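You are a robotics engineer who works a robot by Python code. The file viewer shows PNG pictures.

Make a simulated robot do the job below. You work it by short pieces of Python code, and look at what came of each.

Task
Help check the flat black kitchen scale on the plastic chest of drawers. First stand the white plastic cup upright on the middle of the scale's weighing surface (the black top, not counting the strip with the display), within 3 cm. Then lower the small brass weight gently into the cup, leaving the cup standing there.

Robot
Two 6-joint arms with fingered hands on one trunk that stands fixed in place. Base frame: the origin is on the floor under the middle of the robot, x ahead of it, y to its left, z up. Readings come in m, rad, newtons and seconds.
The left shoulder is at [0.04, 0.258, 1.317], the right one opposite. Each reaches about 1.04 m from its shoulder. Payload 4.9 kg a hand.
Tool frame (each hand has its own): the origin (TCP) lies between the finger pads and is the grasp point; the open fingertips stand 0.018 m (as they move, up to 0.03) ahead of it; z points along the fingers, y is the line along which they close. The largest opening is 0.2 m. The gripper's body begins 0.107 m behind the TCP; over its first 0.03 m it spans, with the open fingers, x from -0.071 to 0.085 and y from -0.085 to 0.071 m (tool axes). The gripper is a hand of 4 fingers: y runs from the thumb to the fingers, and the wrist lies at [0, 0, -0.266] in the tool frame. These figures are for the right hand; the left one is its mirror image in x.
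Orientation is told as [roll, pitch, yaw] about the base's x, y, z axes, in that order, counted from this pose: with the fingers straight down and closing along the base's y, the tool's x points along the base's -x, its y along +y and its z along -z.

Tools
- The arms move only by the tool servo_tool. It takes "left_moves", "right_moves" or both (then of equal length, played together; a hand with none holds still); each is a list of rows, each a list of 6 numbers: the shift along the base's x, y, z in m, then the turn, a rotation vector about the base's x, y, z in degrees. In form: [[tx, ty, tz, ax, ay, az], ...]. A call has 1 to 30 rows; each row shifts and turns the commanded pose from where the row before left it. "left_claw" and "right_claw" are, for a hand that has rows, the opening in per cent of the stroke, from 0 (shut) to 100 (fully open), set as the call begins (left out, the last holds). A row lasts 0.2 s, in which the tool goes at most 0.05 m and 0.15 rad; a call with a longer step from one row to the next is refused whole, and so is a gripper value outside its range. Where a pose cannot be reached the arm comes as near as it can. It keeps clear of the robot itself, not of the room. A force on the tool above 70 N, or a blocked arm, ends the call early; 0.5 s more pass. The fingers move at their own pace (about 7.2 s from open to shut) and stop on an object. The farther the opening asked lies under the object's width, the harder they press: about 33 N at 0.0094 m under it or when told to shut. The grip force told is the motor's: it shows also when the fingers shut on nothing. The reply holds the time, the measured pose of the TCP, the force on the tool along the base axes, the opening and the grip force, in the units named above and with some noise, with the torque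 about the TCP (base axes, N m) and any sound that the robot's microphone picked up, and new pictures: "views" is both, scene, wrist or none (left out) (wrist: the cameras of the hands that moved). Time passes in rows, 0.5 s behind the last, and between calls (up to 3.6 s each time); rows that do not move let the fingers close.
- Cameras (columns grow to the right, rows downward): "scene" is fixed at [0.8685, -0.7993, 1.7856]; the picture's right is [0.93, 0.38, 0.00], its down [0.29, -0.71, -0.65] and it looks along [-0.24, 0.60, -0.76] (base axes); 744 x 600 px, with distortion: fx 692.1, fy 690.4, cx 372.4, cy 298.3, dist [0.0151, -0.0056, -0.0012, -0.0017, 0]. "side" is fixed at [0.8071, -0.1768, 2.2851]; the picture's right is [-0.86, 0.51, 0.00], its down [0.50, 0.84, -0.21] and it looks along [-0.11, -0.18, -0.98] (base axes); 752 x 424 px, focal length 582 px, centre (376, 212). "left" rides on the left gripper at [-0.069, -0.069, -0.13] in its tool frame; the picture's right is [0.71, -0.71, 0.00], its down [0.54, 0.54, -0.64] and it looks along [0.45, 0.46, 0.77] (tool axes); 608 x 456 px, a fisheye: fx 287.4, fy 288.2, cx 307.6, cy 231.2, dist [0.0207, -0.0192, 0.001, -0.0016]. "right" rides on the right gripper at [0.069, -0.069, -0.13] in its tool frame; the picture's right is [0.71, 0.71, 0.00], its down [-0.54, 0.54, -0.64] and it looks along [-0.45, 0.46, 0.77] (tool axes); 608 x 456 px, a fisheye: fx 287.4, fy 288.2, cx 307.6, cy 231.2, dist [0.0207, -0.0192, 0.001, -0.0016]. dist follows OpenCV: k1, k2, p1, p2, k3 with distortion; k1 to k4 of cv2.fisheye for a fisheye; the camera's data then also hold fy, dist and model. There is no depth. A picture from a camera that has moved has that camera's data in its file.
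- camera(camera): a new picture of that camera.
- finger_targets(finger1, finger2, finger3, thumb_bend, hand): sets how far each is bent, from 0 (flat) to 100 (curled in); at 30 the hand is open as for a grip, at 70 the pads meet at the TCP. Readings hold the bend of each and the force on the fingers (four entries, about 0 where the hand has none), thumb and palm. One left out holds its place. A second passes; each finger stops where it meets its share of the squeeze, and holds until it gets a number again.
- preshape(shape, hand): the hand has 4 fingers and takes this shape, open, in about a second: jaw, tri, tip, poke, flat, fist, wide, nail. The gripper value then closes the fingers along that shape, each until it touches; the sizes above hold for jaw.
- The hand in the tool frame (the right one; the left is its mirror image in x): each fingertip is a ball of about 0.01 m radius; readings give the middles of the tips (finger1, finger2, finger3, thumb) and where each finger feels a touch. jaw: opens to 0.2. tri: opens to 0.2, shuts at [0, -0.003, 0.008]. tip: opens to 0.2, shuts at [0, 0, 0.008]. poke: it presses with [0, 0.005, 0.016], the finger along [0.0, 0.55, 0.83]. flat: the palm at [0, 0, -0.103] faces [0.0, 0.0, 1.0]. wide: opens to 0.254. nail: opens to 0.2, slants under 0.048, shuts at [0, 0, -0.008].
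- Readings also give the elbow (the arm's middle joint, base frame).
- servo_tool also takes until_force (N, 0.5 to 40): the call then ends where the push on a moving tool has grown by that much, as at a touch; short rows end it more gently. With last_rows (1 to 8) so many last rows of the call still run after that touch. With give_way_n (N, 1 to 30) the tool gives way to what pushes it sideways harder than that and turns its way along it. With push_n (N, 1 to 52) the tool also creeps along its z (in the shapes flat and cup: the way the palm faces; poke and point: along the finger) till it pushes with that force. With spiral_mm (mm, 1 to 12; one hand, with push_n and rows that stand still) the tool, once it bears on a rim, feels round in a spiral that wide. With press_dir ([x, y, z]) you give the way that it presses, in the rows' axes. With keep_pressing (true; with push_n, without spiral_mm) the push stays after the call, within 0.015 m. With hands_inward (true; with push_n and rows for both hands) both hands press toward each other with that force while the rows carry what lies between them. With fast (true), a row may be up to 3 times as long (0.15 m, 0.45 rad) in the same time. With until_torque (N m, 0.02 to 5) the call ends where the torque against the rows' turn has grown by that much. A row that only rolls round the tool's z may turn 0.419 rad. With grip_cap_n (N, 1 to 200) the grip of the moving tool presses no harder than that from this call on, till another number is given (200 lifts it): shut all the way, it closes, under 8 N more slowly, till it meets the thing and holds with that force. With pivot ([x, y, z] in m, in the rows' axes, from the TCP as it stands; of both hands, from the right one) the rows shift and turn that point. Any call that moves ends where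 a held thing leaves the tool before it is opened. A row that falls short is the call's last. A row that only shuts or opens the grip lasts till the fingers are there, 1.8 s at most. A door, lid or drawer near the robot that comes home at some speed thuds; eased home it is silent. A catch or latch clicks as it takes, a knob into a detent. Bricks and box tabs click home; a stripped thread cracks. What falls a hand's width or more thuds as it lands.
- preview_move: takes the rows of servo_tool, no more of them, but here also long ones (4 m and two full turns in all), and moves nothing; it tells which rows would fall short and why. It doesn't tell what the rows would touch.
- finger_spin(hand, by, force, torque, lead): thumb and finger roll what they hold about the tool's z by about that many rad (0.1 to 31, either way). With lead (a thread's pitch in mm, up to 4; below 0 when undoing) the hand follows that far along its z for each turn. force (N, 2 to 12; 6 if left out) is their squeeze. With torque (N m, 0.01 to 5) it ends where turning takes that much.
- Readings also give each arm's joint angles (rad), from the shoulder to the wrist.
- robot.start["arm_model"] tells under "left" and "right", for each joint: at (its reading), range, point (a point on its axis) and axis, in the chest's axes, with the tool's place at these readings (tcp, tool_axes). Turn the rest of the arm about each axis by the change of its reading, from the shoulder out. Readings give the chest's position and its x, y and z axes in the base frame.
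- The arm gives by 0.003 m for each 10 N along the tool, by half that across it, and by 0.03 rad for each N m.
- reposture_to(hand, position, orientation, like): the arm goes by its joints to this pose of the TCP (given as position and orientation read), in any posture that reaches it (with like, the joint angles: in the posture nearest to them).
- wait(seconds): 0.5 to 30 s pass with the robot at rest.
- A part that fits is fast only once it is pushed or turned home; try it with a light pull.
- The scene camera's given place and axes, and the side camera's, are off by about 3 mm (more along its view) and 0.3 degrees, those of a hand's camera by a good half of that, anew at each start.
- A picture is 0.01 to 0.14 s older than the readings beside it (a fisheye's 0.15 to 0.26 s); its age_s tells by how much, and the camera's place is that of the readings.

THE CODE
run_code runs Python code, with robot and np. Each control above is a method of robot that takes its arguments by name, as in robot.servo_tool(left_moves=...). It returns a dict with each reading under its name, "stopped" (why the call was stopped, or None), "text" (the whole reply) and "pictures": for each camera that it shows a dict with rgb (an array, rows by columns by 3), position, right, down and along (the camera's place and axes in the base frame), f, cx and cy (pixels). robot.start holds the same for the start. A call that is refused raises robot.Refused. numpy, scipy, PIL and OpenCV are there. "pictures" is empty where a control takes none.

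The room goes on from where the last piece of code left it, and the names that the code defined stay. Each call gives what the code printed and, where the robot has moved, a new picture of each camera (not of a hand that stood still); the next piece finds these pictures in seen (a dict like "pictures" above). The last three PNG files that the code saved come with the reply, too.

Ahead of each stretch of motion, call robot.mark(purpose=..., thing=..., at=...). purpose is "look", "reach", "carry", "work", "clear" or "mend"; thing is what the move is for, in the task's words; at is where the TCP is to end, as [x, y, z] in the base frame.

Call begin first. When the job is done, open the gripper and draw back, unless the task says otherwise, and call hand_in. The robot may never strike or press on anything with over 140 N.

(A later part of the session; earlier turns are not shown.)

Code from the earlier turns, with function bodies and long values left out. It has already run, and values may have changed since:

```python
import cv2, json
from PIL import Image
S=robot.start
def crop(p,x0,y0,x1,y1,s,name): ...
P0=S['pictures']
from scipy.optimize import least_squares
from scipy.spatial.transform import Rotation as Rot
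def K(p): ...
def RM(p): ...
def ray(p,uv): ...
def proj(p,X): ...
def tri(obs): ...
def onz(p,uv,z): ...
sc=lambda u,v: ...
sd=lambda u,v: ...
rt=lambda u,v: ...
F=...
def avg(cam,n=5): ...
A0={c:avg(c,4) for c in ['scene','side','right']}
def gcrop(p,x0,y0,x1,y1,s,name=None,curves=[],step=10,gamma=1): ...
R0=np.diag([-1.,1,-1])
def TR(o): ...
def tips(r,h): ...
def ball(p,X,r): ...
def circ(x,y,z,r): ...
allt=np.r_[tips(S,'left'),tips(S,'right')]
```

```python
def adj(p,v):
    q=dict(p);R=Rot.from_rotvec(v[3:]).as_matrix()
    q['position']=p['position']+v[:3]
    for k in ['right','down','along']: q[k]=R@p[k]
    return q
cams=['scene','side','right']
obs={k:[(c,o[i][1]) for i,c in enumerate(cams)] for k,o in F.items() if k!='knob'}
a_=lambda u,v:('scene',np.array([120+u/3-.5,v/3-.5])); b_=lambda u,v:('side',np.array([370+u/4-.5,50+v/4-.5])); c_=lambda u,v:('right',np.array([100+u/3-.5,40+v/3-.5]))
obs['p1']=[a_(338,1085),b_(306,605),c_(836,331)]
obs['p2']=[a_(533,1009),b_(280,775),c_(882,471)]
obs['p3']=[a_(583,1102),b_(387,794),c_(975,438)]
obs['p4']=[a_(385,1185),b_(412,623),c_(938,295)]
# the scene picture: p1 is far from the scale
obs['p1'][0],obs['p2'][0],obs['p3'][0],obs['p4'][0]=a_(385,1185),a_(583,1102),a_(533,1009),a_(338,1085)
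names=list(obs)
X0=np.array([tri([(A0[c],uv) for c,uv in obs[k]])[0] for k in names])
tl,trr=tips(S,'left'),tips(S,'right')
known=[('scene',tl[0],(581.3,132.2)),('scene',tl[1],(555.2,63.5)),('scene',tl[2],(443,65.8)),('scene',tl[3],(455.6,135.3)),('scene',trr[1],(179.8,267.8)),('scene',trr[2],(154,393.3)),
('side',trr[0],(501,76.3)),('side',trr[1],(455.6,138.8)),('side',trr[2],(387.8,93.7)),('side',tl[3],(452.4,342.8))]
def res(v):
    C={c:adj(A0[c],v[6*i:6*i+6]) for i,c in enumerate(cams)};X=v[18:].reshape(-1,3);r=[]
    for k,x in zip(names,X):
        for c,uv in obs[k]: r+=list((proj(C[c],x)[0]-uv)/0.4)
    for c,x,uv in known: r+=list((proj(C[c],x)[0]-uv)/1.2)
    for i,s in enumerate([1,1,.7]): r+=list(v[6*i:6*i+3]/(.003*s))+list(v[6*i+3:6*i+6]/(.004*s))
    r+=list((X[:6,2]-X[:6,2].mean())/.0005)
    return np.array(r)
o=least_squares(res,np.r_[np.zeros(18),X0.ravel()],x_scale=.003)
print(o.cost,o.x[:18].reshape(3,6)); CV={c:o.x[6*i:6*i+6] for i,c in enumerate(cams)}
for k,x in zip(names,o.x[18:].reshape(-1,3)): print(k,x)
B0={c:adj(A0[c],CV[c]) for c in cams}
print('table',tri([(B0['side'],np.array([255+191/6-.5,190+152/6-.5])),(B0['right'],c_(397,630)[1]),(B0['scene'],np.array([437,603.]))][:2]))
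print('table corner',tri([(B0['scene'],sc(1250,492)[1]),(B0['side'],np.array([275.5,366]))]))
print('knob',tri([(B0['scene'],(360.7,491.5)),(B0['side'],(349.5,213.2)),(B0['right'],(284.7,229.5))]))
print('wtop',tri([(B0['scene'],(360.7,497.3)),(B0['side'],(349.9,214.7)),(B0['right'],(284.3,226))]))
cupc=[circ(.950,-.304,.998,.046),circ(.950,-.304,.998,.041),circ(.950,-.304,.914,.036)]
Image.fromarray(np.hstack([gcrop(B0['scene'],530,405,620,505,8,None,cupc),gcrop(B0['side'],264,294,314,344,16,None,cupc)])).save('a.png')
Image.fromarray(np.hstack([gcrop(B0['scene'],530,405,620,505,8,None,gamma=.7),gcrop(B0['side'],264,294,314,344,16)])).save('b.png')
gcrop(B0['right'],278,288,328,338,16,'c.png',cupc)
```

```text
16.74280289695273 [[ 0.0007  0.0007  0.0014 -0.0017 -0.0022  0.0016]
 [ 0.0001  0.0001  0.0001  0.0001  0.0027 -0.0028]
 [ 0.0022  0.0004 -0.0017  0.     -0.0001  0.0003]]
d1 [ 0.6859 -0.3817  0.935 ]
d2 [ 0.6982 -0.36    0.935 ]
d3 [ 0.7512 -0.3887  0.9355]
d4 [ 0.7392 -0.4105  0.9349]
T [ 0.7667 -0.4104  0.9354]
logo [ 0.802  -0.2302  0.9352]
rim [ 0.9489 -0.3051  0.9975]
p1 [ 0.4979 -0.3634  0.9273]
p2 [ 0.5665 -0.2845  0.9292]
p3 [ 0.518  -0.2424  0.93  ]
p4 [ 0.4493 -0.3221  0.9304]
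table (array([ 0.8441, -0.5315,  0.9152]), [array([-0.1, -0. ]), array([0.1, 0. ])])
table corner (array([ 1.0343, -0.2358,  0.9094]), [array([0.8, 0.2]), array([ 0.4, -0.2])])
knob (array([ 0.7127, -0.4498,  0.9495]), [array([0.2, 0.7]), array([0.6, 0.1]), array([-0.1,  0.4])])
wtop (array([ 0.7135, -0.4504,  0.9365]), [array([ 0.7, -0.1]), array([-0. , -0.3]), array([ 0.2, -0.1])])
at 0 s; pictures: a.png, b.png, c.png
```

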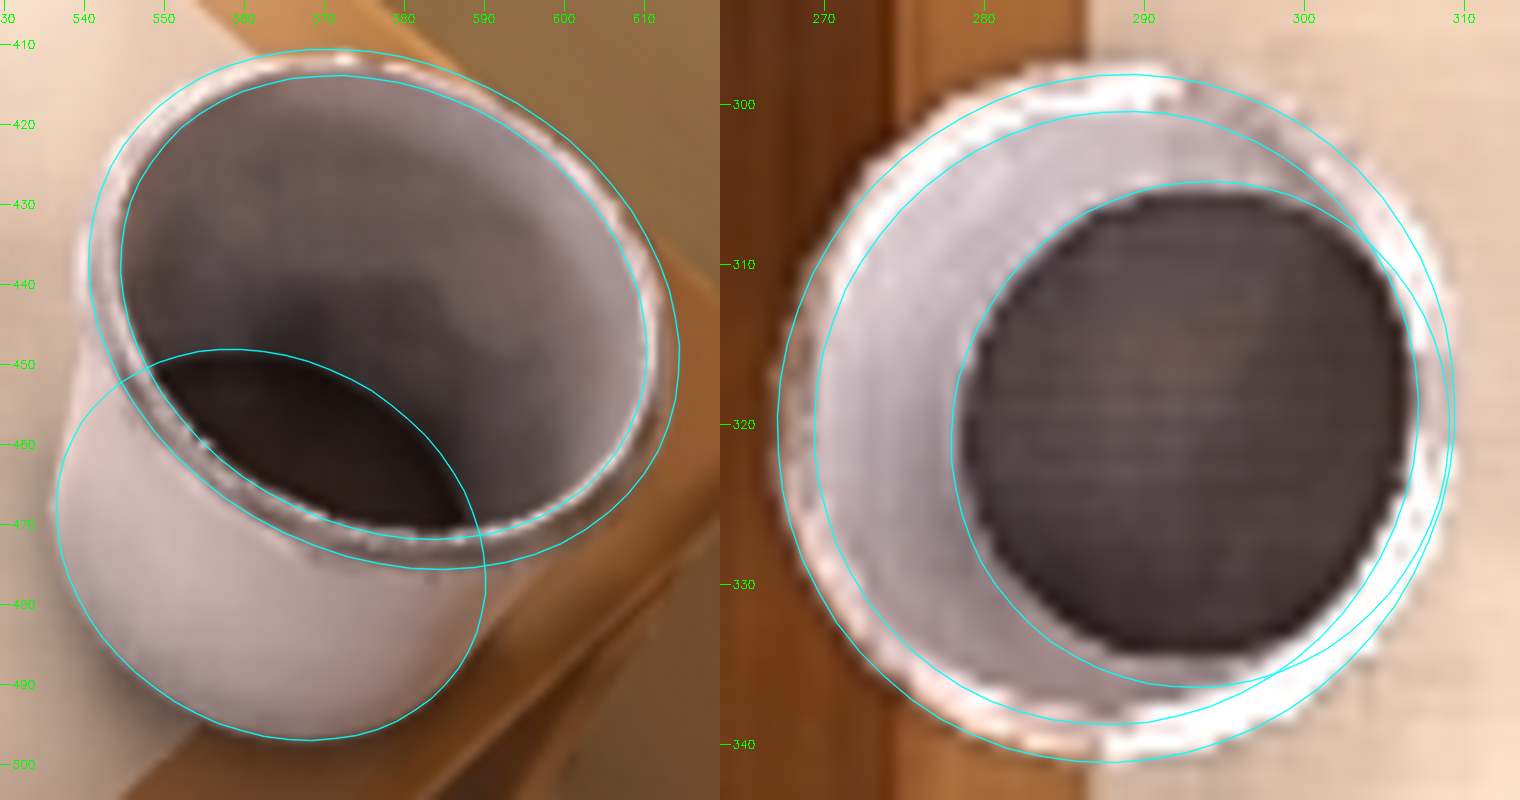

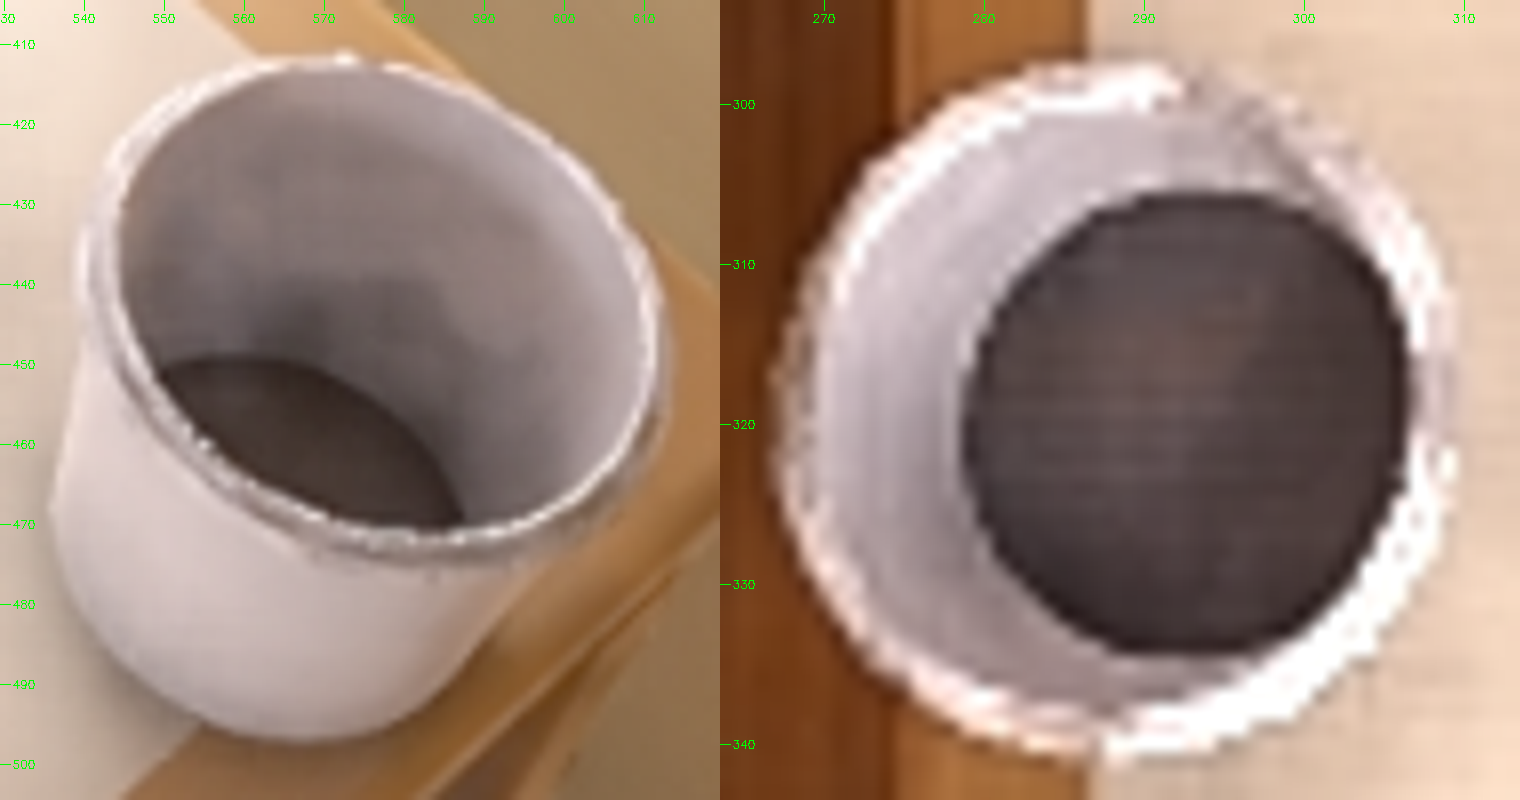

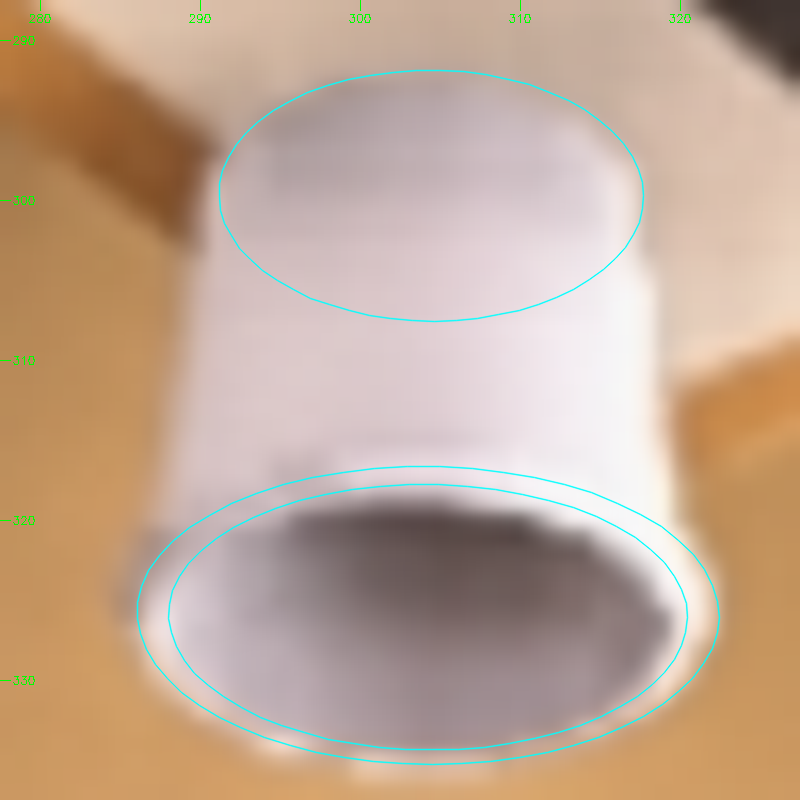

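```python
def ortho(p,z,x0,x1,y0,y1,s=2500):
    xs=np.arange(x0,x1,1/s);ys=np.arange(y1,y0,-1/s);X,Y=np.meshgrid(xs,ys)
    uv=proj(p,np.c_[X.ravel(),Y.ravel(),np.full(X.size,z)]).reshape(*X.shape,2).astype(np.float32)
    return cv2.remap(p['rgb'],uv[...,0],uv[...,1],cv2.INTER_CUBIC)
cor=np.array([onz(B0['side'],sd(*uv)[1],.935) for uv in [(428,249),(856,234),(885,795),(440,811)]])
print(cor,cor.mean(0),[np.linalg.norm(cor[i]-cor[(i+1)%4]) for i in range(4)])
u=(cor[2]+cor[3]-cor[0]-cor[1]);u/=np.linalg.norm(u)
print('display far edge',(np.array([.7247,-.3744,.935])-(cor[0]+cor[1])/2)@u,u)
MID=cor.mean(0)+u*.021;print('MID',MID)
gcrop(B0['scene'],320,330,640,540,4,'a.png',[np.r_[cor,cor[:1]],MID[None],circ(*MID,.036)],step=20)
wc=[circ(.713,-.450,.914,.0175),circ(.713,-.450,.936,.0175),circ(.713,-.450,.949,.0085)]
Image.fromarray(np.hstack([gcrop(B0['scene'],340,478,385,523,12,None,wc),gcrop(B0['side'],328,192,373,237,12,None,wc),gcrop(B0['right'],263,201,308,246,12,None,wc)])).save('b.png')
print('curtain',tri([(B0['scene'],(597,358)),(B0['right'],c_(795,843)[1])]),tri([(B0['scene'],(676,410)),(B0['right'],c_(690,886)[1])]))
def totool(r,X,h='right'): return (X-np.array(r[h+'_position']))@TR(r[h+'_orientation'])
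def onplane(p,r,uv,ax,val,h='right'):
    o=totool(r,p['position'],h);d=ray(p,uv)@TR(r[h+'_orientation']);return o+d*(val-o[ax])/d[ax]
for uv in [(512,141),(480,84.3)]: print('f1',onplane(A0['right'],S,uv,1,-.013))
for uv in [(110,136),(137,82)]: print('th',onplane(A0['right'],S,uv,0,.013))
for uv in [(157,236),(176.5,256.3)]: print('f2',onplane(B0['scene'],S,uv,0,-.013))
for uv in [(575.7,84.3),(578.3,116)]: print('lf1',onplane(B0['scene'],S,uv,1,-.013,'left'))
print('base',onplane(B0['scene'],S,(565,28.5),1,0,'left'))
def pose(tilt,az,roll=0):
    return Rot.from_euler('z',az,degrees=True).as_matrix()@Rot.from_euler('y',-tilt,degrees=True).as_matrix()@Rot.from_euler('z',roll,degrees=True).as_matrix()@R0
def row(p0,Ra,p1,Rb): return [*map(float,np.array(p1)-p0),*map(float,Rot.from_matrix(Rb@Ra.T).as_rotvec(degrees=True))]
CUP=np.array([.9493,-.3045,.982])
cp=np.array(S['right_position']);cR=TR(S['right_orientation'])
for t in [33,36,40]:
    Rg=pose(t,-3);g=CUP-.008*Rg[:,2];pre=g-.07*Rg[:,2]
    print(t,robot.preview_move(right_moves=[row(cp,cR,pre,Rg),row(pre,Rg,g,Rg)])['text'])
```

```text
[[ 0.7822 -0.4448  0.935 ]
 [ 0.6345 -0.3646  0.935 ]
 [ 0.7367 -0.1734  0.935 ]
 [ 0.8851 -0.2542  0.935 ]] [ 0.7596 -0.3093  0.935 ] [np.float64(0.1680548735306191), np.float64(0.2167686117305979), np.float64(0.16895859795290602), np.float64(0.21665152231942836)]
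display far edge 0.0344441309061227 [0.473  0.8811 0.    ]
MID [ 0.7695 -0.2908  0.935 ]
curtain (array([ 0.9564, -0.1086,  0.93  ]), [array([ 0., -0.]), array([0., 0.])]) (array([ 1.0778, -0.1588,  0.9265]), [array([-0.5,  2.3]), array([0.8, 0.7])])
f1 [ 0.0927 -0.013  -0.0656]
f1 [ 0.1052 -0.013  -0.0281]
th [ 0.013  -0.0931 -0.0629]
th [ 0.013  -0.1062 -0.0272]
f2 [-0.013   0.092  -0.0627]
f2 [-0.013   0.1048 -0.0246]
lf1 [-0.094  -0.013  -0.0587]
lf1 [-0.1074 -0.013  -0.0212]
base [-0.0581  0.     -0.1097]
33 right hand would fall short: row 1, 2 (row 1: joint 2 at its end (1 is at the shoulder); short by 0.384 m and 0.454 rad; another posture of the arm reaches the last pose)
right fingertips at the last pose, as now bent (base frame): [[0.858, -0.299, 0.923], [0.955, -0.195, 0.982], [1.041, -0.309, 1.042], [0.944, -0.414, 0.982]]
36 right hand would fall short: row 1, 2 (row 1: joint 2 at its end (1 is at the shoulder); short by 0.377 m and 0.489 rad; another posture of the arm reaches the last pose)
right fingertips at the last pose, as now bent (base frame): [[0.861, -0.3, 0.918], [0.955, -0.195, 0.982], [1.037, -0.309, 1.047], [0.944, -0.414, 0.982]]
40 right hand would fall short: row 1, 2 (row 1: joint 2 at its end (1 is at the shoulder); short by 0.368 m and 0.524 rad; another posture of the arm reaches the last pose)
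right fingertips at the last pose, as now bent (base frame): [[0.866, -0.3, 0.912], [0.955, -0.195, 0.982], [1.033, -0.309, 1.053], [0.944, -0.414, 0.983]]
at 0 s; pictures: scene, side, a.png, b.png
```

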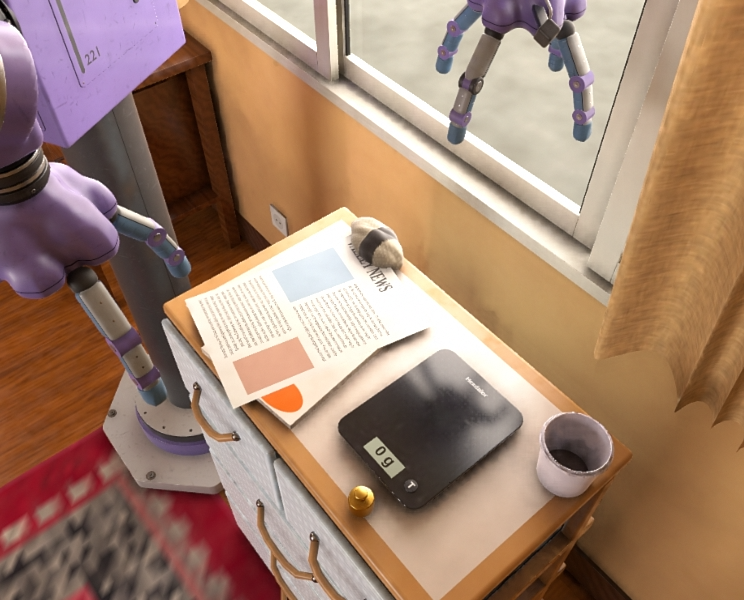

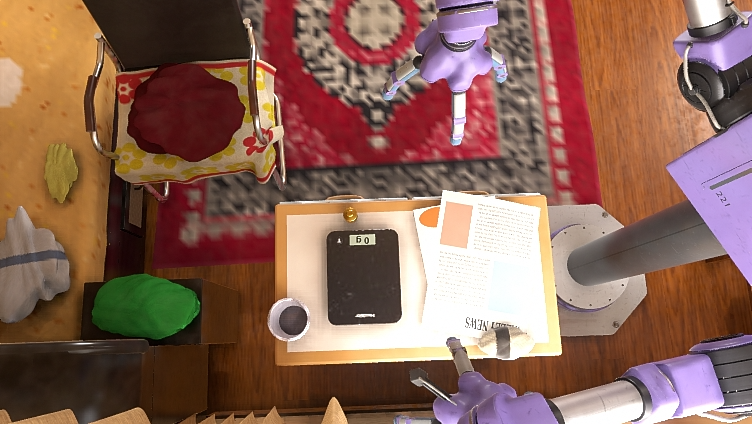

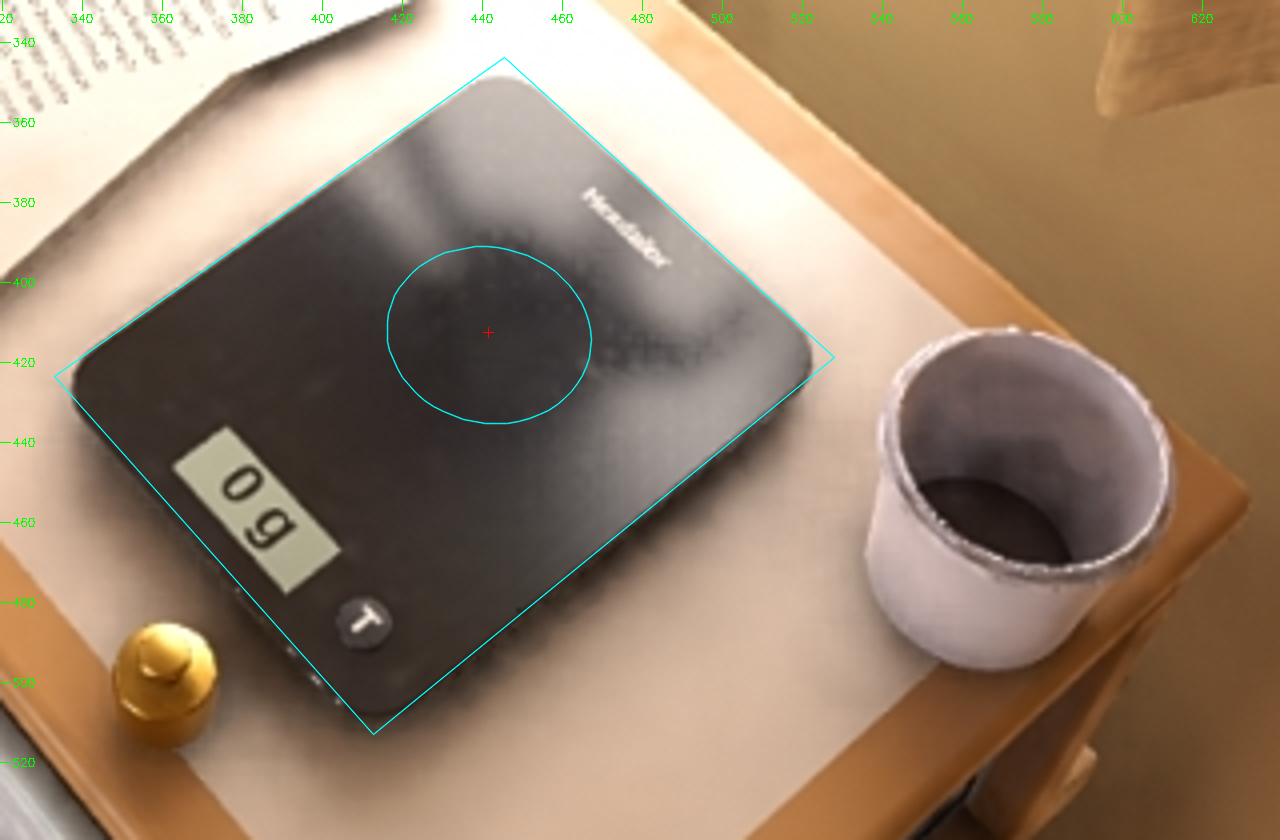

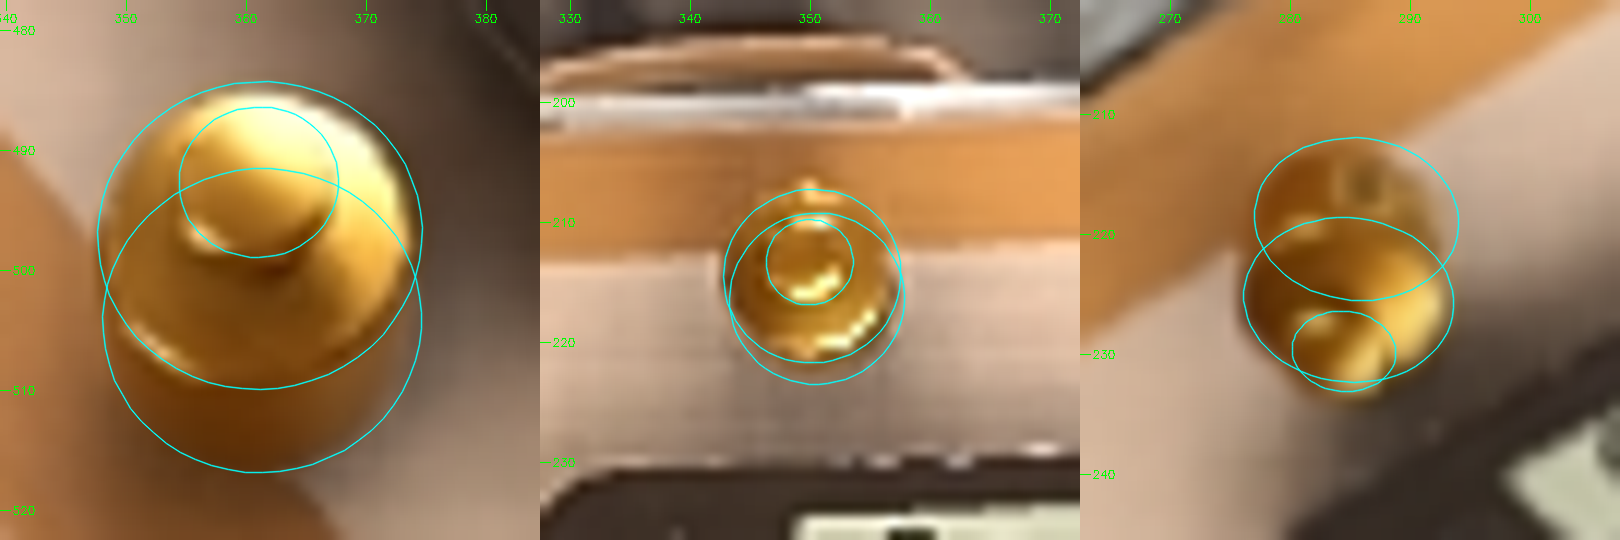

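```python
CH=np.array([0,0,1.317])
def fk(q,h='right',full=False):
    M=S['arm_model'][h];R=np.eye(3);t=np.zeros(3);pts=[]
    for i in range(7):
        a=np.array(M['axis'][i]);p=np.array(M['point'][i]);pts.append(R@p+t+CH)
        if np.linalg.norm(a)<.5: continue
        Ri=Rot.from_rotvec(a/np.linalg.norm(a)*(q[i]-M['at'][i])).as_matrix()
        t=t+R@(p-Ri@p);R=R@Ri
    P=R@np.array(M['tcp'])+t+CH;Rt=R@np.array(M['tool_axes']).T
    return (P,Rt,np.array(pts)) if full else (P,Rt)
IDX=[0,1,3,4,5,6]
def ik(P,R,q0,h='right'):
    rg=np.array(S['arm_model'][h]['range'])[IDX]
    def f(x):
        q=np.zeros(7);q[IDX]=x;p,r=fk(q,h);return np.r_[p-P,.3*Rot.from_matrix(r@R.T).as_rotvec()]
    o=least_squares(f,np.clip(np.array(q0)[IDX],rg[:,0]+1e-4,rg[:,1]-1e-4),bounds=(rg[:,0],rg[:,1]),max_nfev=60)
    q=np.zeros(7);q[IDX]=o.x;return q,np.linalg.norm(o.fun)
rng=np.random.default_rng(0)
def allik(P,R,h='right',n=16):
    rg=np.array(S['arm_model'][h]['range']);out=[]
    for i in range(n):
        q,e=ik(P,R,rng.uniform(rg[:,0],rg[:,1]) if i else S[h+'_joint angles'],h)
        if e<1e-3 and all(np.abs(q-o).max()>.05 for o in out): out.append(q)
    return out
W=np.array([.7125,-.450,.95])
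Rg=pose(36,-3)
for nm,P,R in [('start',cp,cR),('cup',CUP-.008*Rg[:,2],Rg),('place',MID+[0,0,.075],Rg),('place0',MID+[0,0,.045],pose(0,0)),('above',MID+[0,0,.15],pose(0,0)),('w',W,pose(0,-28))]:
    for h in ['right','left']:
        for q in allik(P,R,h,12): print(nm,h,q.round(2),fk(q,h,True)[2][3].round(3))
```

```text
start right [ 0.07  2.15  0.    1.82 -1.56  1.83  1.57] [ 0.057 -0.57   1.524]
start right [ 0.07  2.15  0.    1.82  2.73 -1.83 -0.43] [ 0.057 -0.57   1.524]
cup right [ 1.12  0.05  0.    0.57  0.37 -1.26 -1.21] [ 0.39  -0.278  1.186]
cup right [1.12 0.05 0.   0.57 2.81 1.26 1.23] [ 0.39  -0.278  1.186]
place right [0.57 0.06 0.   1.61 2.57 1.89 1.01] [ 0.27  -0.281  1.022]
place right [ 0.57  0.06  0.    1.61  0.64 -1.89 -0.92] [ 0.27  -0.281  1.022]
place0 right [1.05 0.05 0.   0.82 2.27 2.38 0.64] [ 0.38  -0.276  1.16 ]
place0 right [ 1.05  0.05  0.    0.82  0.92 -2.38 -0.71] [ 0.38  -0.276  1.16 ]
above right [ 1.18  0.05  0.    0.84  1.19 -2.73 -0.43] [ 0.398 -0.276  1.207]
w right [ 0.88  0.32  0.    1.01  1.16 -2.45 -0.31] [ 0.333 -0.375  1.116]
w right [0.88 0.32 0.   1.01 2.41 2.45 0.94] [ 0.333 -0.375  1.116]
at 0 s; pictures: none, as the robot has not moved
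```

```python
q0=np.array(S['right_joint angles'])
for roll in [0,90,180,-90]:
    Rg=pose(36,-3,roll);pre=CUP-.008*Rg[:,2]+np.array([-.06,0,.13])
    for q in allik(pre,Rg,'right',10):
        path=[fk(q0+(q-q0)*s,'right',True) for s in np.linspace(0,1,9)]
        Pp=np.array([p[0] for p in path]);d=(pre-cp)/np.linalg.norm(pre-cp)
        dev=np.linalg.norm((Pp-cp)-np.outer((Pp-cp)@d,d),axis=1).max()
        print(roll,q.round(2),'dev',dev.round(3),'len',np.linalg.norm(np.diff(Pp,axis=0),axis=1).sum().round(2),'minz',Pp[:,2].min().round(3))
        print(Pp.round(2).tolist())
```

```text
0 [1.02 0.07 0.   1.11 2.6  1.82 1.02] dev 0.334 len 1.72 minz 1.118
[[0.45, -0.52, 1.25], [0.46, -0.4, 1.32], [0.44, -0.37, 1.47], [0.41, -0.47, 1.6], [0.39, -0.66, 1.61], [0.46, -0.81, 1.48], [0.61, -0.81, 1.29], [0.78, -0.62, 1.14], [0.88, -0.3, 1.12]]
0 [ 1.02  0.07  0.    1.11  0.6  -1.82 -0.99] dev 0.406 len 1.21 minz 1.118
[[0.45, -0.52, 1.25], [0.57, -0.49, 1.29], [0.66, -0.5, 1.39], [0.71, -0.58, 1.48], [0.74, -0.68, 1.49], [0.78, -0.75, 1.41], [0.84, -0.7, 1.27], [0.89, -0.53, 1.16], [0.88, -0.3, 1.12]]
90 [ 1.02  0.07  0.    1.11  0.6  -1.82 -2.56] dev 0.406 len 1.21 minz 1.118
[[0.45, -0.52, 1.25], [0.57, -0.49, 1.29], [0.66, -0.5, 1.39], [0.71, -0.58, 1.48], [0.74, -0.68, 1.49], [0.78, -0.75, 1.41], [0.84, -0.7, 1.27], [0.89, -0.53, 1.16], [0.88, -0.3, 1.12]]
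180 [ 1.02  0.07  0.    1.11  0.6  -1.82  2.16] dev 0.406 len 1.21 minz 1.118
[[0.45, -0.52, 1.25], [0.57, -0.49, 1.29], [0.66, -0.5, 1.39], [0.71, -0.58, 1.48], [0.74, -0.68, 1.49], [0.78, -0.75, 1.41], [0.84, -0.7, 1.27], [0.89, -0.53, 1.16], [0.88, -0.3, 1.12]]
-90 [ 1.02  0.07  0.    1.11  0.6  -1.82  0.58] dev 0.406 len 1.21 minz 1.118
[[0.45, -0.52, 1.25], [0.57, -0.49, 1.29], [0.66, -0.5, 1.39], [0.71, -0.58, 1.48], [0.74, -0.68, 1.49], [0.78, -0.75, 1.41], [0.84, -0.7, 1.27], [0.89, -0.53, 1.16], [0.88, -0.3, 1.12]]
-90 [1.02 0.07 0.   1.11 2.6  1.82 2.59] dev 0.334 len 1.72 minz 1.118
[[0.45, -0.52, 1.25], [0.46, -0.4, 1.32], [0.44, -0.37, 1.47], [0.41, -0.47, 1.6], [0.39, -0.66, 1.61], [0.46, -0.81, 1.48], [0.61, -0.81, 1.29], [0.78, -0.62, 1.14], [0.88, -0.3, 1.12]]
at 0 s; pictures: none, as the robot has not moved
```

```python
Rg=pose(36,-3);G=CUP-.008*Rg[:,2];pre=G-.2*Rg[:,2]
q,e=ik(pre,Rg,[1.0,.07,0,1.2,.6,-1.9,-1.0]);print(pre,q,e)
robot.mark(purpose='reach',thing='white plastic cup',at=G.tolist())
try:
    r=robot.reposture_to(hand='right',position=pre.tolist(),orientation=[0,float(np.radians(-36)),float(np.radians(-3))],like=q.tolist());print(r['text'])
except robot.Refused as ex: print('refused',ex)
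```

```text
[ 0.8272 -0.2981  1.1503] [ 0.9248  0.0669  0.      1.392   0.7415 -2.0843 -0.8358] 9.583709282003981e-15
refused it found no way there; nothing moved
at 0 s; pictures: scene, side
```

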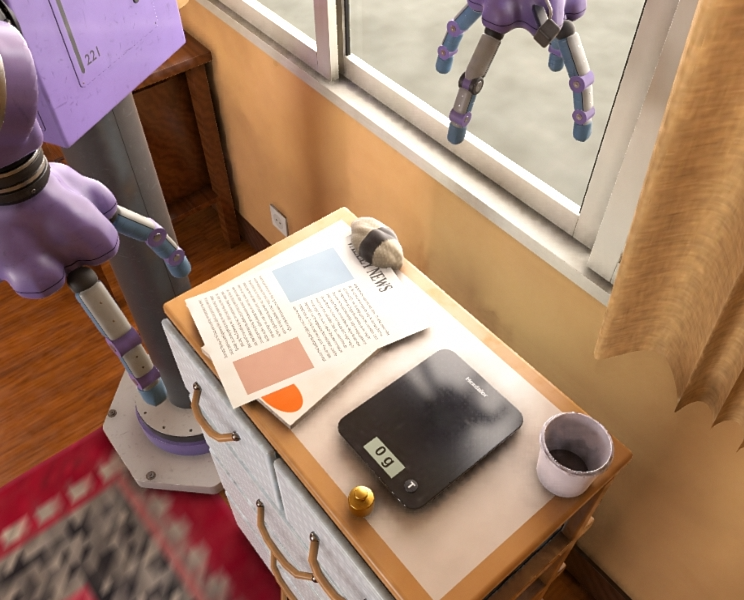

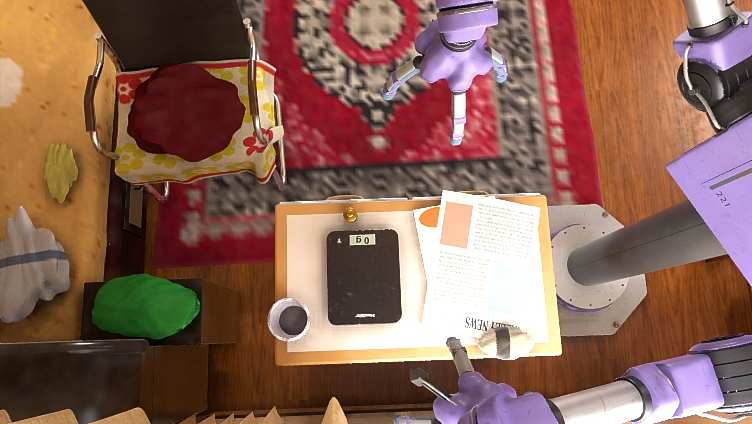

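```python
from scipy.optimize import minimize
M_=S['arm_model']['right']
def fkv(Q):
    n=len(Q);R=np.tile(np.eye(3),(n,1,1));t=np.zeros((n,3));pts=[]
    for i in IDX:
        a=np.array(M_['axis'][i]);a/=np.linalg.norm(a);p=np.array(M_['point'][i]);pts.append(R@p+t+CH)
        Ri=Rot.from_rotvec(np.outer(Q[:,i]-M_['at'][i],a)).as_matrix()
        t=t+np.einsum('nij,nj->ni',R,p-Ri@p);R=R@Ri
    return R@np.array(M_['tcp'])+t+CH,R@np.array(M_['tool_axes']).T,np.array(pts)
def seg(qa,qb,n=17):
    P,R,pts=fkv(qa+np.outer(np.linspace(0,1,n),qb-qa));d=P[-1]-P[0]
    s=np.clip((P-P[0])@d/(d@d),0,1);dev=np.linalg.norm(P-P[0]-np.outer(s,d),axis=1).max()
    L=np.linalg.norm(np.diff(P,axis=0),axis=1).sum();rot=Rot.from_matrix(R[1:]@R[:-1].transpose(0,2,1)).magnitude().sum()
    return dict(P=P,R=R,dev=dev,L=L,rot=rot,sink=min(P[0,2],P[-1,2])-P[:,2].min(),pts=pts)
qpre=q.copy()
def cost(x):
    qm=np.zeros(7);qm[IDX]=x;s=seg(q0,qm)
    L2=np.linalg.norm(s['P'][-1]-pre);r2=Rot.from_matrix(Rg@s['R'][-1].T).magnitude()
    return s['L']+L2+.12*(s['rot']+r2)+20*max(0,s['dev']-.16)+20*max(0,s['sink']-.02)+20*max(0,1.16-s['P'][:,2].min())+20*max(0,s['P'][:,1].max()+.36)
best=[]
for k in range(6):
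    x0=(q0+(qpre-q0)*rng.uniform(.6,.9))[IDX]+rng.normal(0,.3,6)
    bd=[(-1,2.5),(0,1.15),(.5,2.3),(-2.6,2.6),(-2.6,-.7),(-2.7,2.7)]
    o=minimize(cost,np.clip(x0,*np.array(bd).T),method='Nelder-Mead',bounds=bd,options=dict(maxfev=1500));best.append((o.fun,o.x))
best.sort(key=lambda a:a[0])
for f,x in best[:4]:
    qm=np.zeros(7);qm[IDX]=x;s=seg(q0,qm);print(round(f,3),qm.round(2),{k:round(s[k],3) for k in ['dev','L','rot','sink']});print(s['P'][::2].round(2).tolist(),s['R'][::4,:,2].round(2).tolist())
```

```text
1.077 [ 0.3   0.    0.    1.61 -1.5  -0.7  -0.05] {'dev': np.float64(0.063), 'L': np.float64(0.421), 'rot': np.float64(3.045), 'sink': np.float64(0.0)}
[[0.45, -0.52, 1.25], [0.53, -0.51, 1.21], [0.61, -0.49, 1.19], [0.68, -0.47, 1.19], [0.74, -0.46, 1.2], [0.77, -0.45, 1.21], [0.79, -0.45, 1.2], [0.78, -0.44, 1.19], [0.77, -0.41, 1.16]] [[0.0, 0.0, -1.0], [0.56, 0.35, -0.75], [0.91, 0.4, -0.14], [0.94, -0.01, 0.34], [0.76, -0.56, 0.33]]
1.152 [ 0.29  0.01  0.    1.85 -0.46 -0.75 -0.76] {'dev': np.float64(0.116), 'L': np.float64(0.534), 'rot': np.float64(3.436), 'sink': np.float64(0.0)}
[[0.45, -0.52, 1.25], [0.52, -0.47, 1.21], [0.59, -0.41, 1.21], [0.65, -0.37, 1.24], [0.69, -0.36, 1.28], [0.73, -0.38, 1.3], [0.75, -0.4, 1.28], [0.77, -0.4, 1.23], [0.78, -0.36, 1.16]] [[0.0, 0.0, -1.0], [0.48, 0.57, -0.66], [0.79, 0.61, 0.08], [0.9, 0.05, 0.43], [0.93, -0.37, 0.03]]
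1.155 [ 0.28  0.07  0.    1.85 -0.32 -0.72 -0.9 ] {'dev': np.float64(0.123), 'L': np.float64(0.546), 'rot': np.float64(3.436), 'sink': np.float64(0.0)}
[[0.45, -0.52, 1.25], [0.52, -0.46, 1.21], [0.59, -0.41, 1.21], [0.64, -0.37, 1.25], [0.69, -0.36, 1.28], [0.72, -0.38, 1.3], [0.75, -0.4, 1.28], [0.77, -0.4, 1.23], [0.78, -0.36, 1.16]] [[0.0, 0.0, -1.0], [0.47, 0.58, -0.66], [0.77, 0.63, 0.08], [0.9, 0.08, 0.42], [0.95, -0.3, 0.02]]
1.257 [ 0.31  0.32  0.    1.85  0.32 -0.73  0.09] {'dev': np.float64(0.16), 'L': np.float64(0.626), 'rot': np.float64(3.141), 'sink': np.float64(0.0)}
[[0.45, -0.52, 1.25], [0.52, -0.45, 1.23], [0.58, -0.39, 1.25], [0.63, -0.36, 1.3], [0.67, -0.37, 1.34], [0.71, -0.41, 1.35], [0.75, -0.44, 1.32], [0.78, -0.43, 1.25], [0.8, -0.36, 1.17]] [[0.0, 0.0, -1.0], [0.45, 0.65, -0.62], [0.74, 0.66, 0.15], [0.91, 0.12, 0.39], [1.0, -0.03, -0.04]]
at 0 s; pictures: none, as the robot has not moved
```

```python
for qm in [np.array([.35,.2,0,1.8,-.5,-.8,-.7]),np.array([.42,.1,0,1.72,-.5,-.8,-.7]),np.array([.45,.05,0,1.68,-.55,-.85,-.6])]:
    s=seg(q0,qm);print(qm,{k:round(float(s[k]),3) for k in ['dev','L','rot','sink']})
    print(' tcp',s['P'][::2].round(2).tolist());print(' elbow',s['pts'][2][::4].round(2).tolist());print(' wrist',s['pts'][4][::2].round(2).tolist(),s['R'][-1][:,2])
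    Pm,Rm=s['P'][-1],s['R'][-1];rv=Rot.from_matrix(Rg@Rm.T).as_rotvec();qq=qm
    for t in np.linspace(0,1,5):
        qq,e=ik(Pm+(pre-Pm)*t,Rot.from_rotvec(rv*t).as_matrix()@Rm,qq);print('   ',qq.round(2),round(e,4))
```

```text
[ 0.35  0.2   0.    1.8  -0.5  -0.8  -0.7 ] {'dev': 0.124, 'L': 0.53, 'rot': 3.427, 'sink': 0.0}
 tcp [[0.45, -0.52, 1.25], [0.53, -0.48, 1.22], [0.6, -0.43, 1.23], [0.66, -0.4, 1.26], [0.7, -0.4, 1.3], [0.73, -0.42, 1.33], [0.76, -0.45, 1.32], [0.77, -0.47, 1.27], [0.78, -0.44, 1.2]]
 elbow [[0.06, -0.57, 1.52], [0.07, -0.63, 1.36], [0.1, -0.6, 1.18], [0.15, -0.5, 1.05], [0.2, -0.33, 0.98]]
 wrist [[0.45, -0.52, 1.52], [0.45, -0.55, 1.47], [0.46, -0.57, 1.41], [0.47, -0.57, 1.35], [0.48, -0.55, 1.29], [0.5, -0.51, 1.24], [0.52, -0.46, 1.2], [0.53, -0.39, 1.18], [0.55, -0.32, 1.17]] [ 0.8804 -0.4632  0.102 ]
    [ 0.35  0.2   0.    1.8  -0.5  -0.8  -0.7 ] 0.0
    [ 0.44  0.16  0.    1.84 -0.06 -1.12 -0.96] 0.0
    [ 0.58  0.12  0.    1.78  0.25 -1.49 -1.  ] 0.0
    [ 0.74  0.09  0.    1.64  0.51 -1.82 -0.94] 0.0
    [ 0.92  0.07  0.    1.39  0.74 -2.08 -0.84] 0.0
[ 0.42  0.1   0.    1.72 -0.5  -0.8  -0.7 ] {'dev': 0.127, 'L': 0.55, 'rot': 3.419, 'sink': 0.0}
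 tcp [[0.45, -0.52, 1.25], [0.53, -0.48, 1.22], [0.6, -0.44, 1.23], [0.66, -0.41, 1.27], [0.71, -0.41, 1.31], [0.75, -0.43, 1.33], [0.78, -0.46, 1.31], [0.8, -0.46, 1.26], [0.81, -0.41, 1.19]]
 elbow [[0.06, -0.57, 1.52], [0.07, -0.63, 1.35], [0.11, -0.6, 1.17], [0.17, -0.47, 1.04], [0.22, -0.3, 0.99]]
 wrist [[0.45, -0.52, 1.52], [0.45, -0.55, 1.47], [0.46, -0.58, 1.41], [0.47, -0.58, 1.35], [0.49, -0.55, 1.29], [0.51, -0.51, 1.23], [0.54, -0.45, 1.2], [0.56, -0.38, 1.18], [0.57, -0.29, 1.18]] [ 0.8931 -0.4471  0.0496]
    [ 0.42  0.1   0.    1.72 -0.5  -0.8  -0.7 ] 0.0
    [ 0.49  0.09  0.    1.77 -0.07 -1.12 -0.93] 0.0
    [ 0.61  0.09  0.    1.73  0.24 -1.48 -0.97] 0.0
    [ 0.76  0.08  0.    1.6   0.5  -1.81 -0.92] 0.0
    [ 0.92  0.07  0.    1.39  0.74 -2.08 -0.84] 0.0
[ 0.45  0.05  0.    1.68 -0.55 -0.85 -0.6 ] {'dev': 0.135, 'L': 0.561, 'rot': 3.417, 'sink': 0.0}
 tcp [[0.45, -0.52, 1.25], [0.53, -0.48, 1.23], [0.61, -0.44, 1.24], [0.67, -0.42, 1.27], [0.72, -0.42, 1.31], [0.76, -0.45, 1.33], [0.78, -0.47, 1.31], [0.81, -0.46, 1.25], [0.82, -0.4, 1.18]]
 elbow [[0.06, -0.57, 1.52], [0.07, -0.63, 1.34], [0.12, -0.59, 1.16], [0.18, -0.46, 1.04], [0.23, -0.28, 1.0]]
 wrist [[0.45, -0.52, 1.52], [0.45, -0.56, 1.47], [0.46, -0.58, 1.41], [0.47, -0.58, 1.34], [0.49, -0.56, 1.28], [0.52, -0.51, 1.23], [0.55, -0.45, 1.19], [0.57, -0.37, 1.18], [0.59, -0.28, 1.18]] [ 0.8747 -0.4846  0.0118]
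    [ 0.45  0.05  0.    1.68 -0.55 -0.85 -0.6 ] 0.0
    [ 0.51  0.06  0.    1.74 -0.11 -1.15 -0.86] 0.0
    [ 0.62  0.07  0.    1.71  0.22 -1.49 -0.92] 0.0
    [ 0.77  0.07  0.    1.59  0.49 -1.81 -0.9 ] 0.0
    [ 0.92  0.07  0.    1.39  0.74 -2.08 -0.84] 0.0
at 0 s; pictures: none, as the robot has not moved
```

```python
qm=np.array([.42,.1,0,1.72,-.5,-.8,-.7]);Pm,Rm=fk(qm)
def eul(R): return Rot.from_matrix(R@R0.T).as_euler('xyz').tolist()
robot.mark(purpose='reach',thing='white plastic cup',at=G.tolist())
try:
    r=robot.reposture_to(hand='right',position=Pm.tolist(),orientation=eul(Rm),like=qm.tolist());print(r['text'])
    cp=np.array(r['right_position']);cR=TR(r['right_orientation'])
    print(Pm,eul(Rm))
    print(robot.preview_move(right_moves=[row(cp,cR,pre,Rg),row(pre,Rg,G,Rg)])['text'])
except robot.Refused as ex: print('refused',ex)
```

```text
refused it found no way there; nothing moved
at 0 s; pictures: scene, side
```

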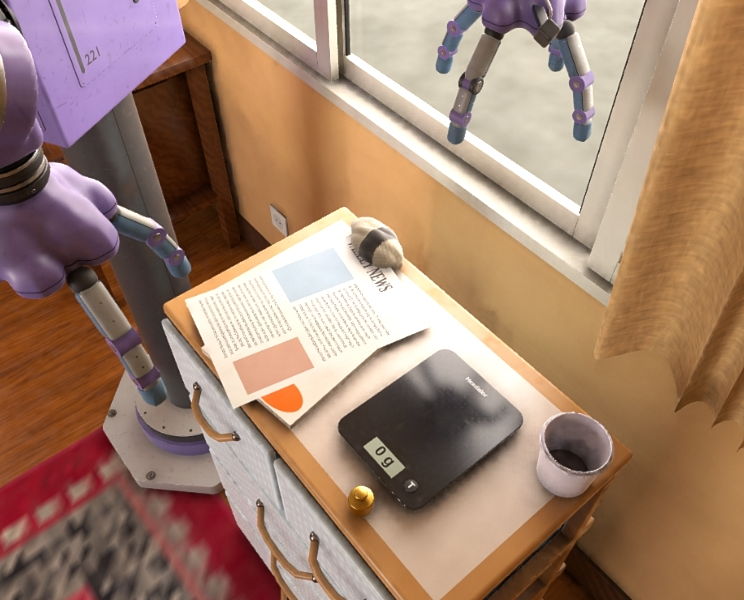

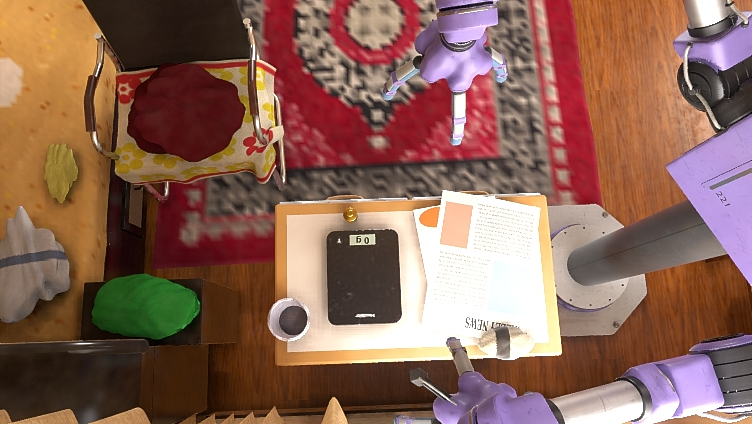

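```python
from scipy.interpolate import CubicSpline
cp=np.array(S['right_position']);cR=TR(S['right_orientation'])
def rows_from(Ps,Rs,p0,Ra):
    out=[]
    for P,R in zip(Ps,Rs): out.append(row(p0,Ra,P,R));p0,Ra=P,R
    return out
Q=np.r_[q0+np.outer(np.linspace(0,1,25)[1:],qm-q0),qm+np.outer(np.linspace(0,1,5)[1:],qpre-qm)]
Ps,Rs,_=fkv(Q)
pv=robot.preview_move(right_moves=rows_from(Ps,Rs,cp,cR));print(pv)
```

```text
{'stopped': None, 'text': 'every row is in reach\nright fingertips at the last pose, as now bent (base frame): [[0.744, -0.293, 1.08], [0.838, -0.189, 1.144], [0.92, -0.303, 1.208], [0.826, -0.408, 1.144]]', 'every row is in reach': '', 'right fingertips at the last pose, as now bent (base frame)': [[0.744, -0.293, 1.08], [0.838, -0.189, 1.144], [0.92, -0.303, 1.208], [0.826, -0.408, 1.144]], 'pictures': {}}
at 0 s; pictures: scene, side
```

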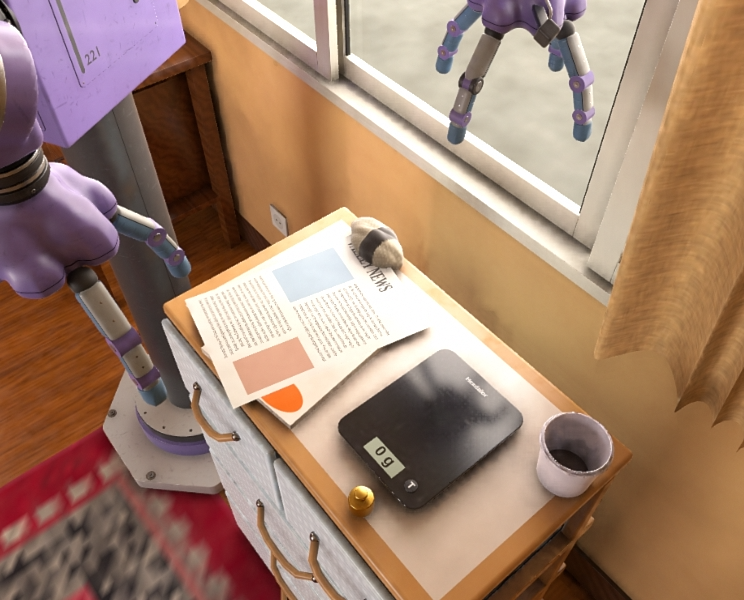

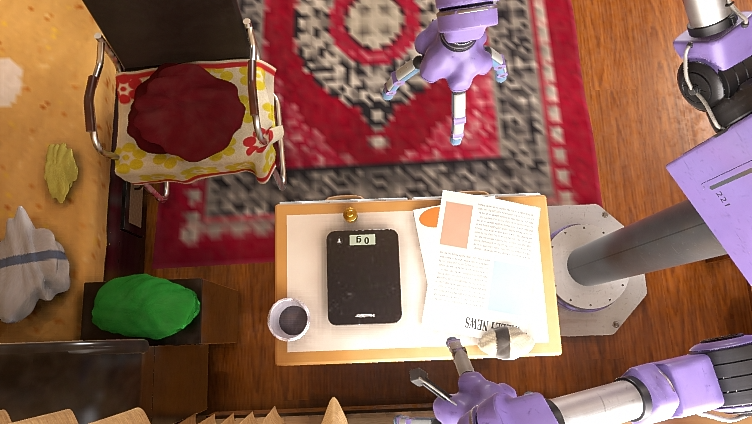

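```python
from scipy.special import comb
def bez(Cq,t):
    n=len(Cq)-1;return np.array([comb(n,k)*t**k*(1-t)**(n-k) for k in range(n+1)]).T@Cq
pre=G-.12*Rg[:,2];qpre,_=ik(pre,Rg,qpre)
tt=np.linspace(0,1,31)
def build(x):
    C=np.zeros((3,7));C[:,IDX]=x.reshape(3,6);return np.r_[[q0],C,[qpre]]
def resid(x):
    Q=bez(build(x),tt);P,R,pts=fkv(Q)
    rv=Rot.from_matrix(R[1:]@R[:-1].transpose(0,2,1)).as_rotvec()
    return np.r_[np.diff(P,axis=0).ravel()/.03,rv.ravel()/.15,np.diff(Q,axis=0).ravel()/.22,np.maximum(0,1.17-pts[4][:,2])/.01,np.maximum(0,1.0-pts[2][:,2])/.01,
        np.maximum(0,np.minimum(1.19,pre[2]+1.0*np.linalg.norm((P-pre)[:,:2],axis=1))-P[:,2])/.01,np.maximum(0,P[:,1]+.298)/.01,np.maximum(0,pts[4][:,1]+.28)/.01]
o=least_squares(resid,np.array([(q0+qm)/2,qm,(qm+qpre)/2])[:,IDX].ravel())
Cq=build(o.x);Q=bez(Cq,tt);Ps,Rs,pts=fkv(Q)
rows=rows_from(Ps[1:],Rs[1:],cp,cR);ra=np.array(rows)
print(np.linalg.norm(ra[:,:3],axis=1).max(),np.linalg.norm(ra[:,:3],axis=1).sum(),np.radians(np.linalg.norm(ra[:,3:],axis=1)).max(),np.radians(np.linalg.norm(ra[:,3:],axis=1)).sum())
for i in range(0,31,3): print(Q[i].round(2),Ps[i].round(2),Rs[i][:,2].round(2),pts[2][i].round(2))
print(robot.preview_move(right_moves=rows)['text'])
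for dy in [.003,-.003]:
    r2=[list(x) for x in rows];r2[0][1]+=dy;r2[0][2]+=dy;print(robot.preview_move(right_moves=r2)['text'][:200])
```

```text
0.03575389938636272 0.550021272181062 0.15230993897278863 3.3154296396385767
[ 0.08  2.15  0.    1.82 -1.56  1.83  1.57] [ 0.45 -0.52  1.25] [ 0.  0. -1.] [ 0.06 -0.57  1.52]
[-0.07  2.14  0.    1.65 -1.17  1.41  1.41] [ 0.55 -0.51  1.24] [ 0.25  0.24 -0.94] [ 0.09 -0.57  1.51]
[-0.14  1.97  0.    1.62 -0.81  1.03  1.15] [ 0.62 -0.49  1.21] [ 0.51  0.49 -0.71] [ 0.09 -0.6   1.46]
[-0.16  1.7   0.    1.68 -0.49  0.67  0.83] [ 0.67 -0.46  1.2 ] [ 0.73  0.58 -0.37] [ 0.08 -0.63  1.36]
[-0.11  1.39  0.    1.78 -0.2   0.31  0.47] [ 0.7  -0.45  1.2 ] [ 0.89  0.46 -0.05] [ 0.07 -0.63  1.25]
[-0.02  1.07  0.    1.88  0.06 -0.05  0.1 ] [ 0.72 -0.45  1.2 ] [0.97 0.23 0.1 ] [ 0.07 -0.59  1.14]
[ 0.11  0.78  0.    1.94  0.28 -0.41 -0.24] [ 0.74 -0.43  1.2 ] [1.   0.06 0.08] [ 0.1  -0.52  1.06]
[ 0.28  0.52  0.    1.92  0.46 -0.78 -0.54] [ 0.77 -0.39  1.19] [ 1.   -0.01 -0.06] [ 0.16 -0.44  1.01]
[ 0.48  0.32  0.    1.81  0.58 -1.14 -0.78] [ 0.81 -0.35  1.18] [ 0.96  0.01 -0.27] [ 0.23 -0.37  1.02]
[ 0.7   0.17  0.    1.56  0.62 -1.48 -0.93] [ 0.85 -0.32  1.14] [ 0.85  0.03 -0.53] [ 0.3  -0.32  1.06]
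[ 0.94  0.06  0.    1.17  0.58 -1.79 -0.99] [ 0.87 -0.3   1.09] [ 0.59 -0.03 -0.81] [ 0.36 -0.28  1.12]
every row is in reach
right fingertips at the last pose, as now bent (base frame): [[0.791, -0.296, 1.015], [0.885, -0.191, 1.079], [0.967, -0.305, 1.144], [0.873, -0.41, 1.079]]
every row is in reach
right fingertips at the last pose, as now bent (base frame): [[0.791, -0.293, 1.018], [0.885, -0.188, 1.082], [0.967, -0.302, 1.147], [0.873, -0.407, 1.082]]
every row is in reach
right fingertips at the last pose, as now bent (base frame): [[0.791, -0.299, 1.012], [0.885, -0.194, 1.076], [0.967, -0.308, 1.141], [0.873, -0.413, 1.076]]
at 0 s; pictures: scene, side
```

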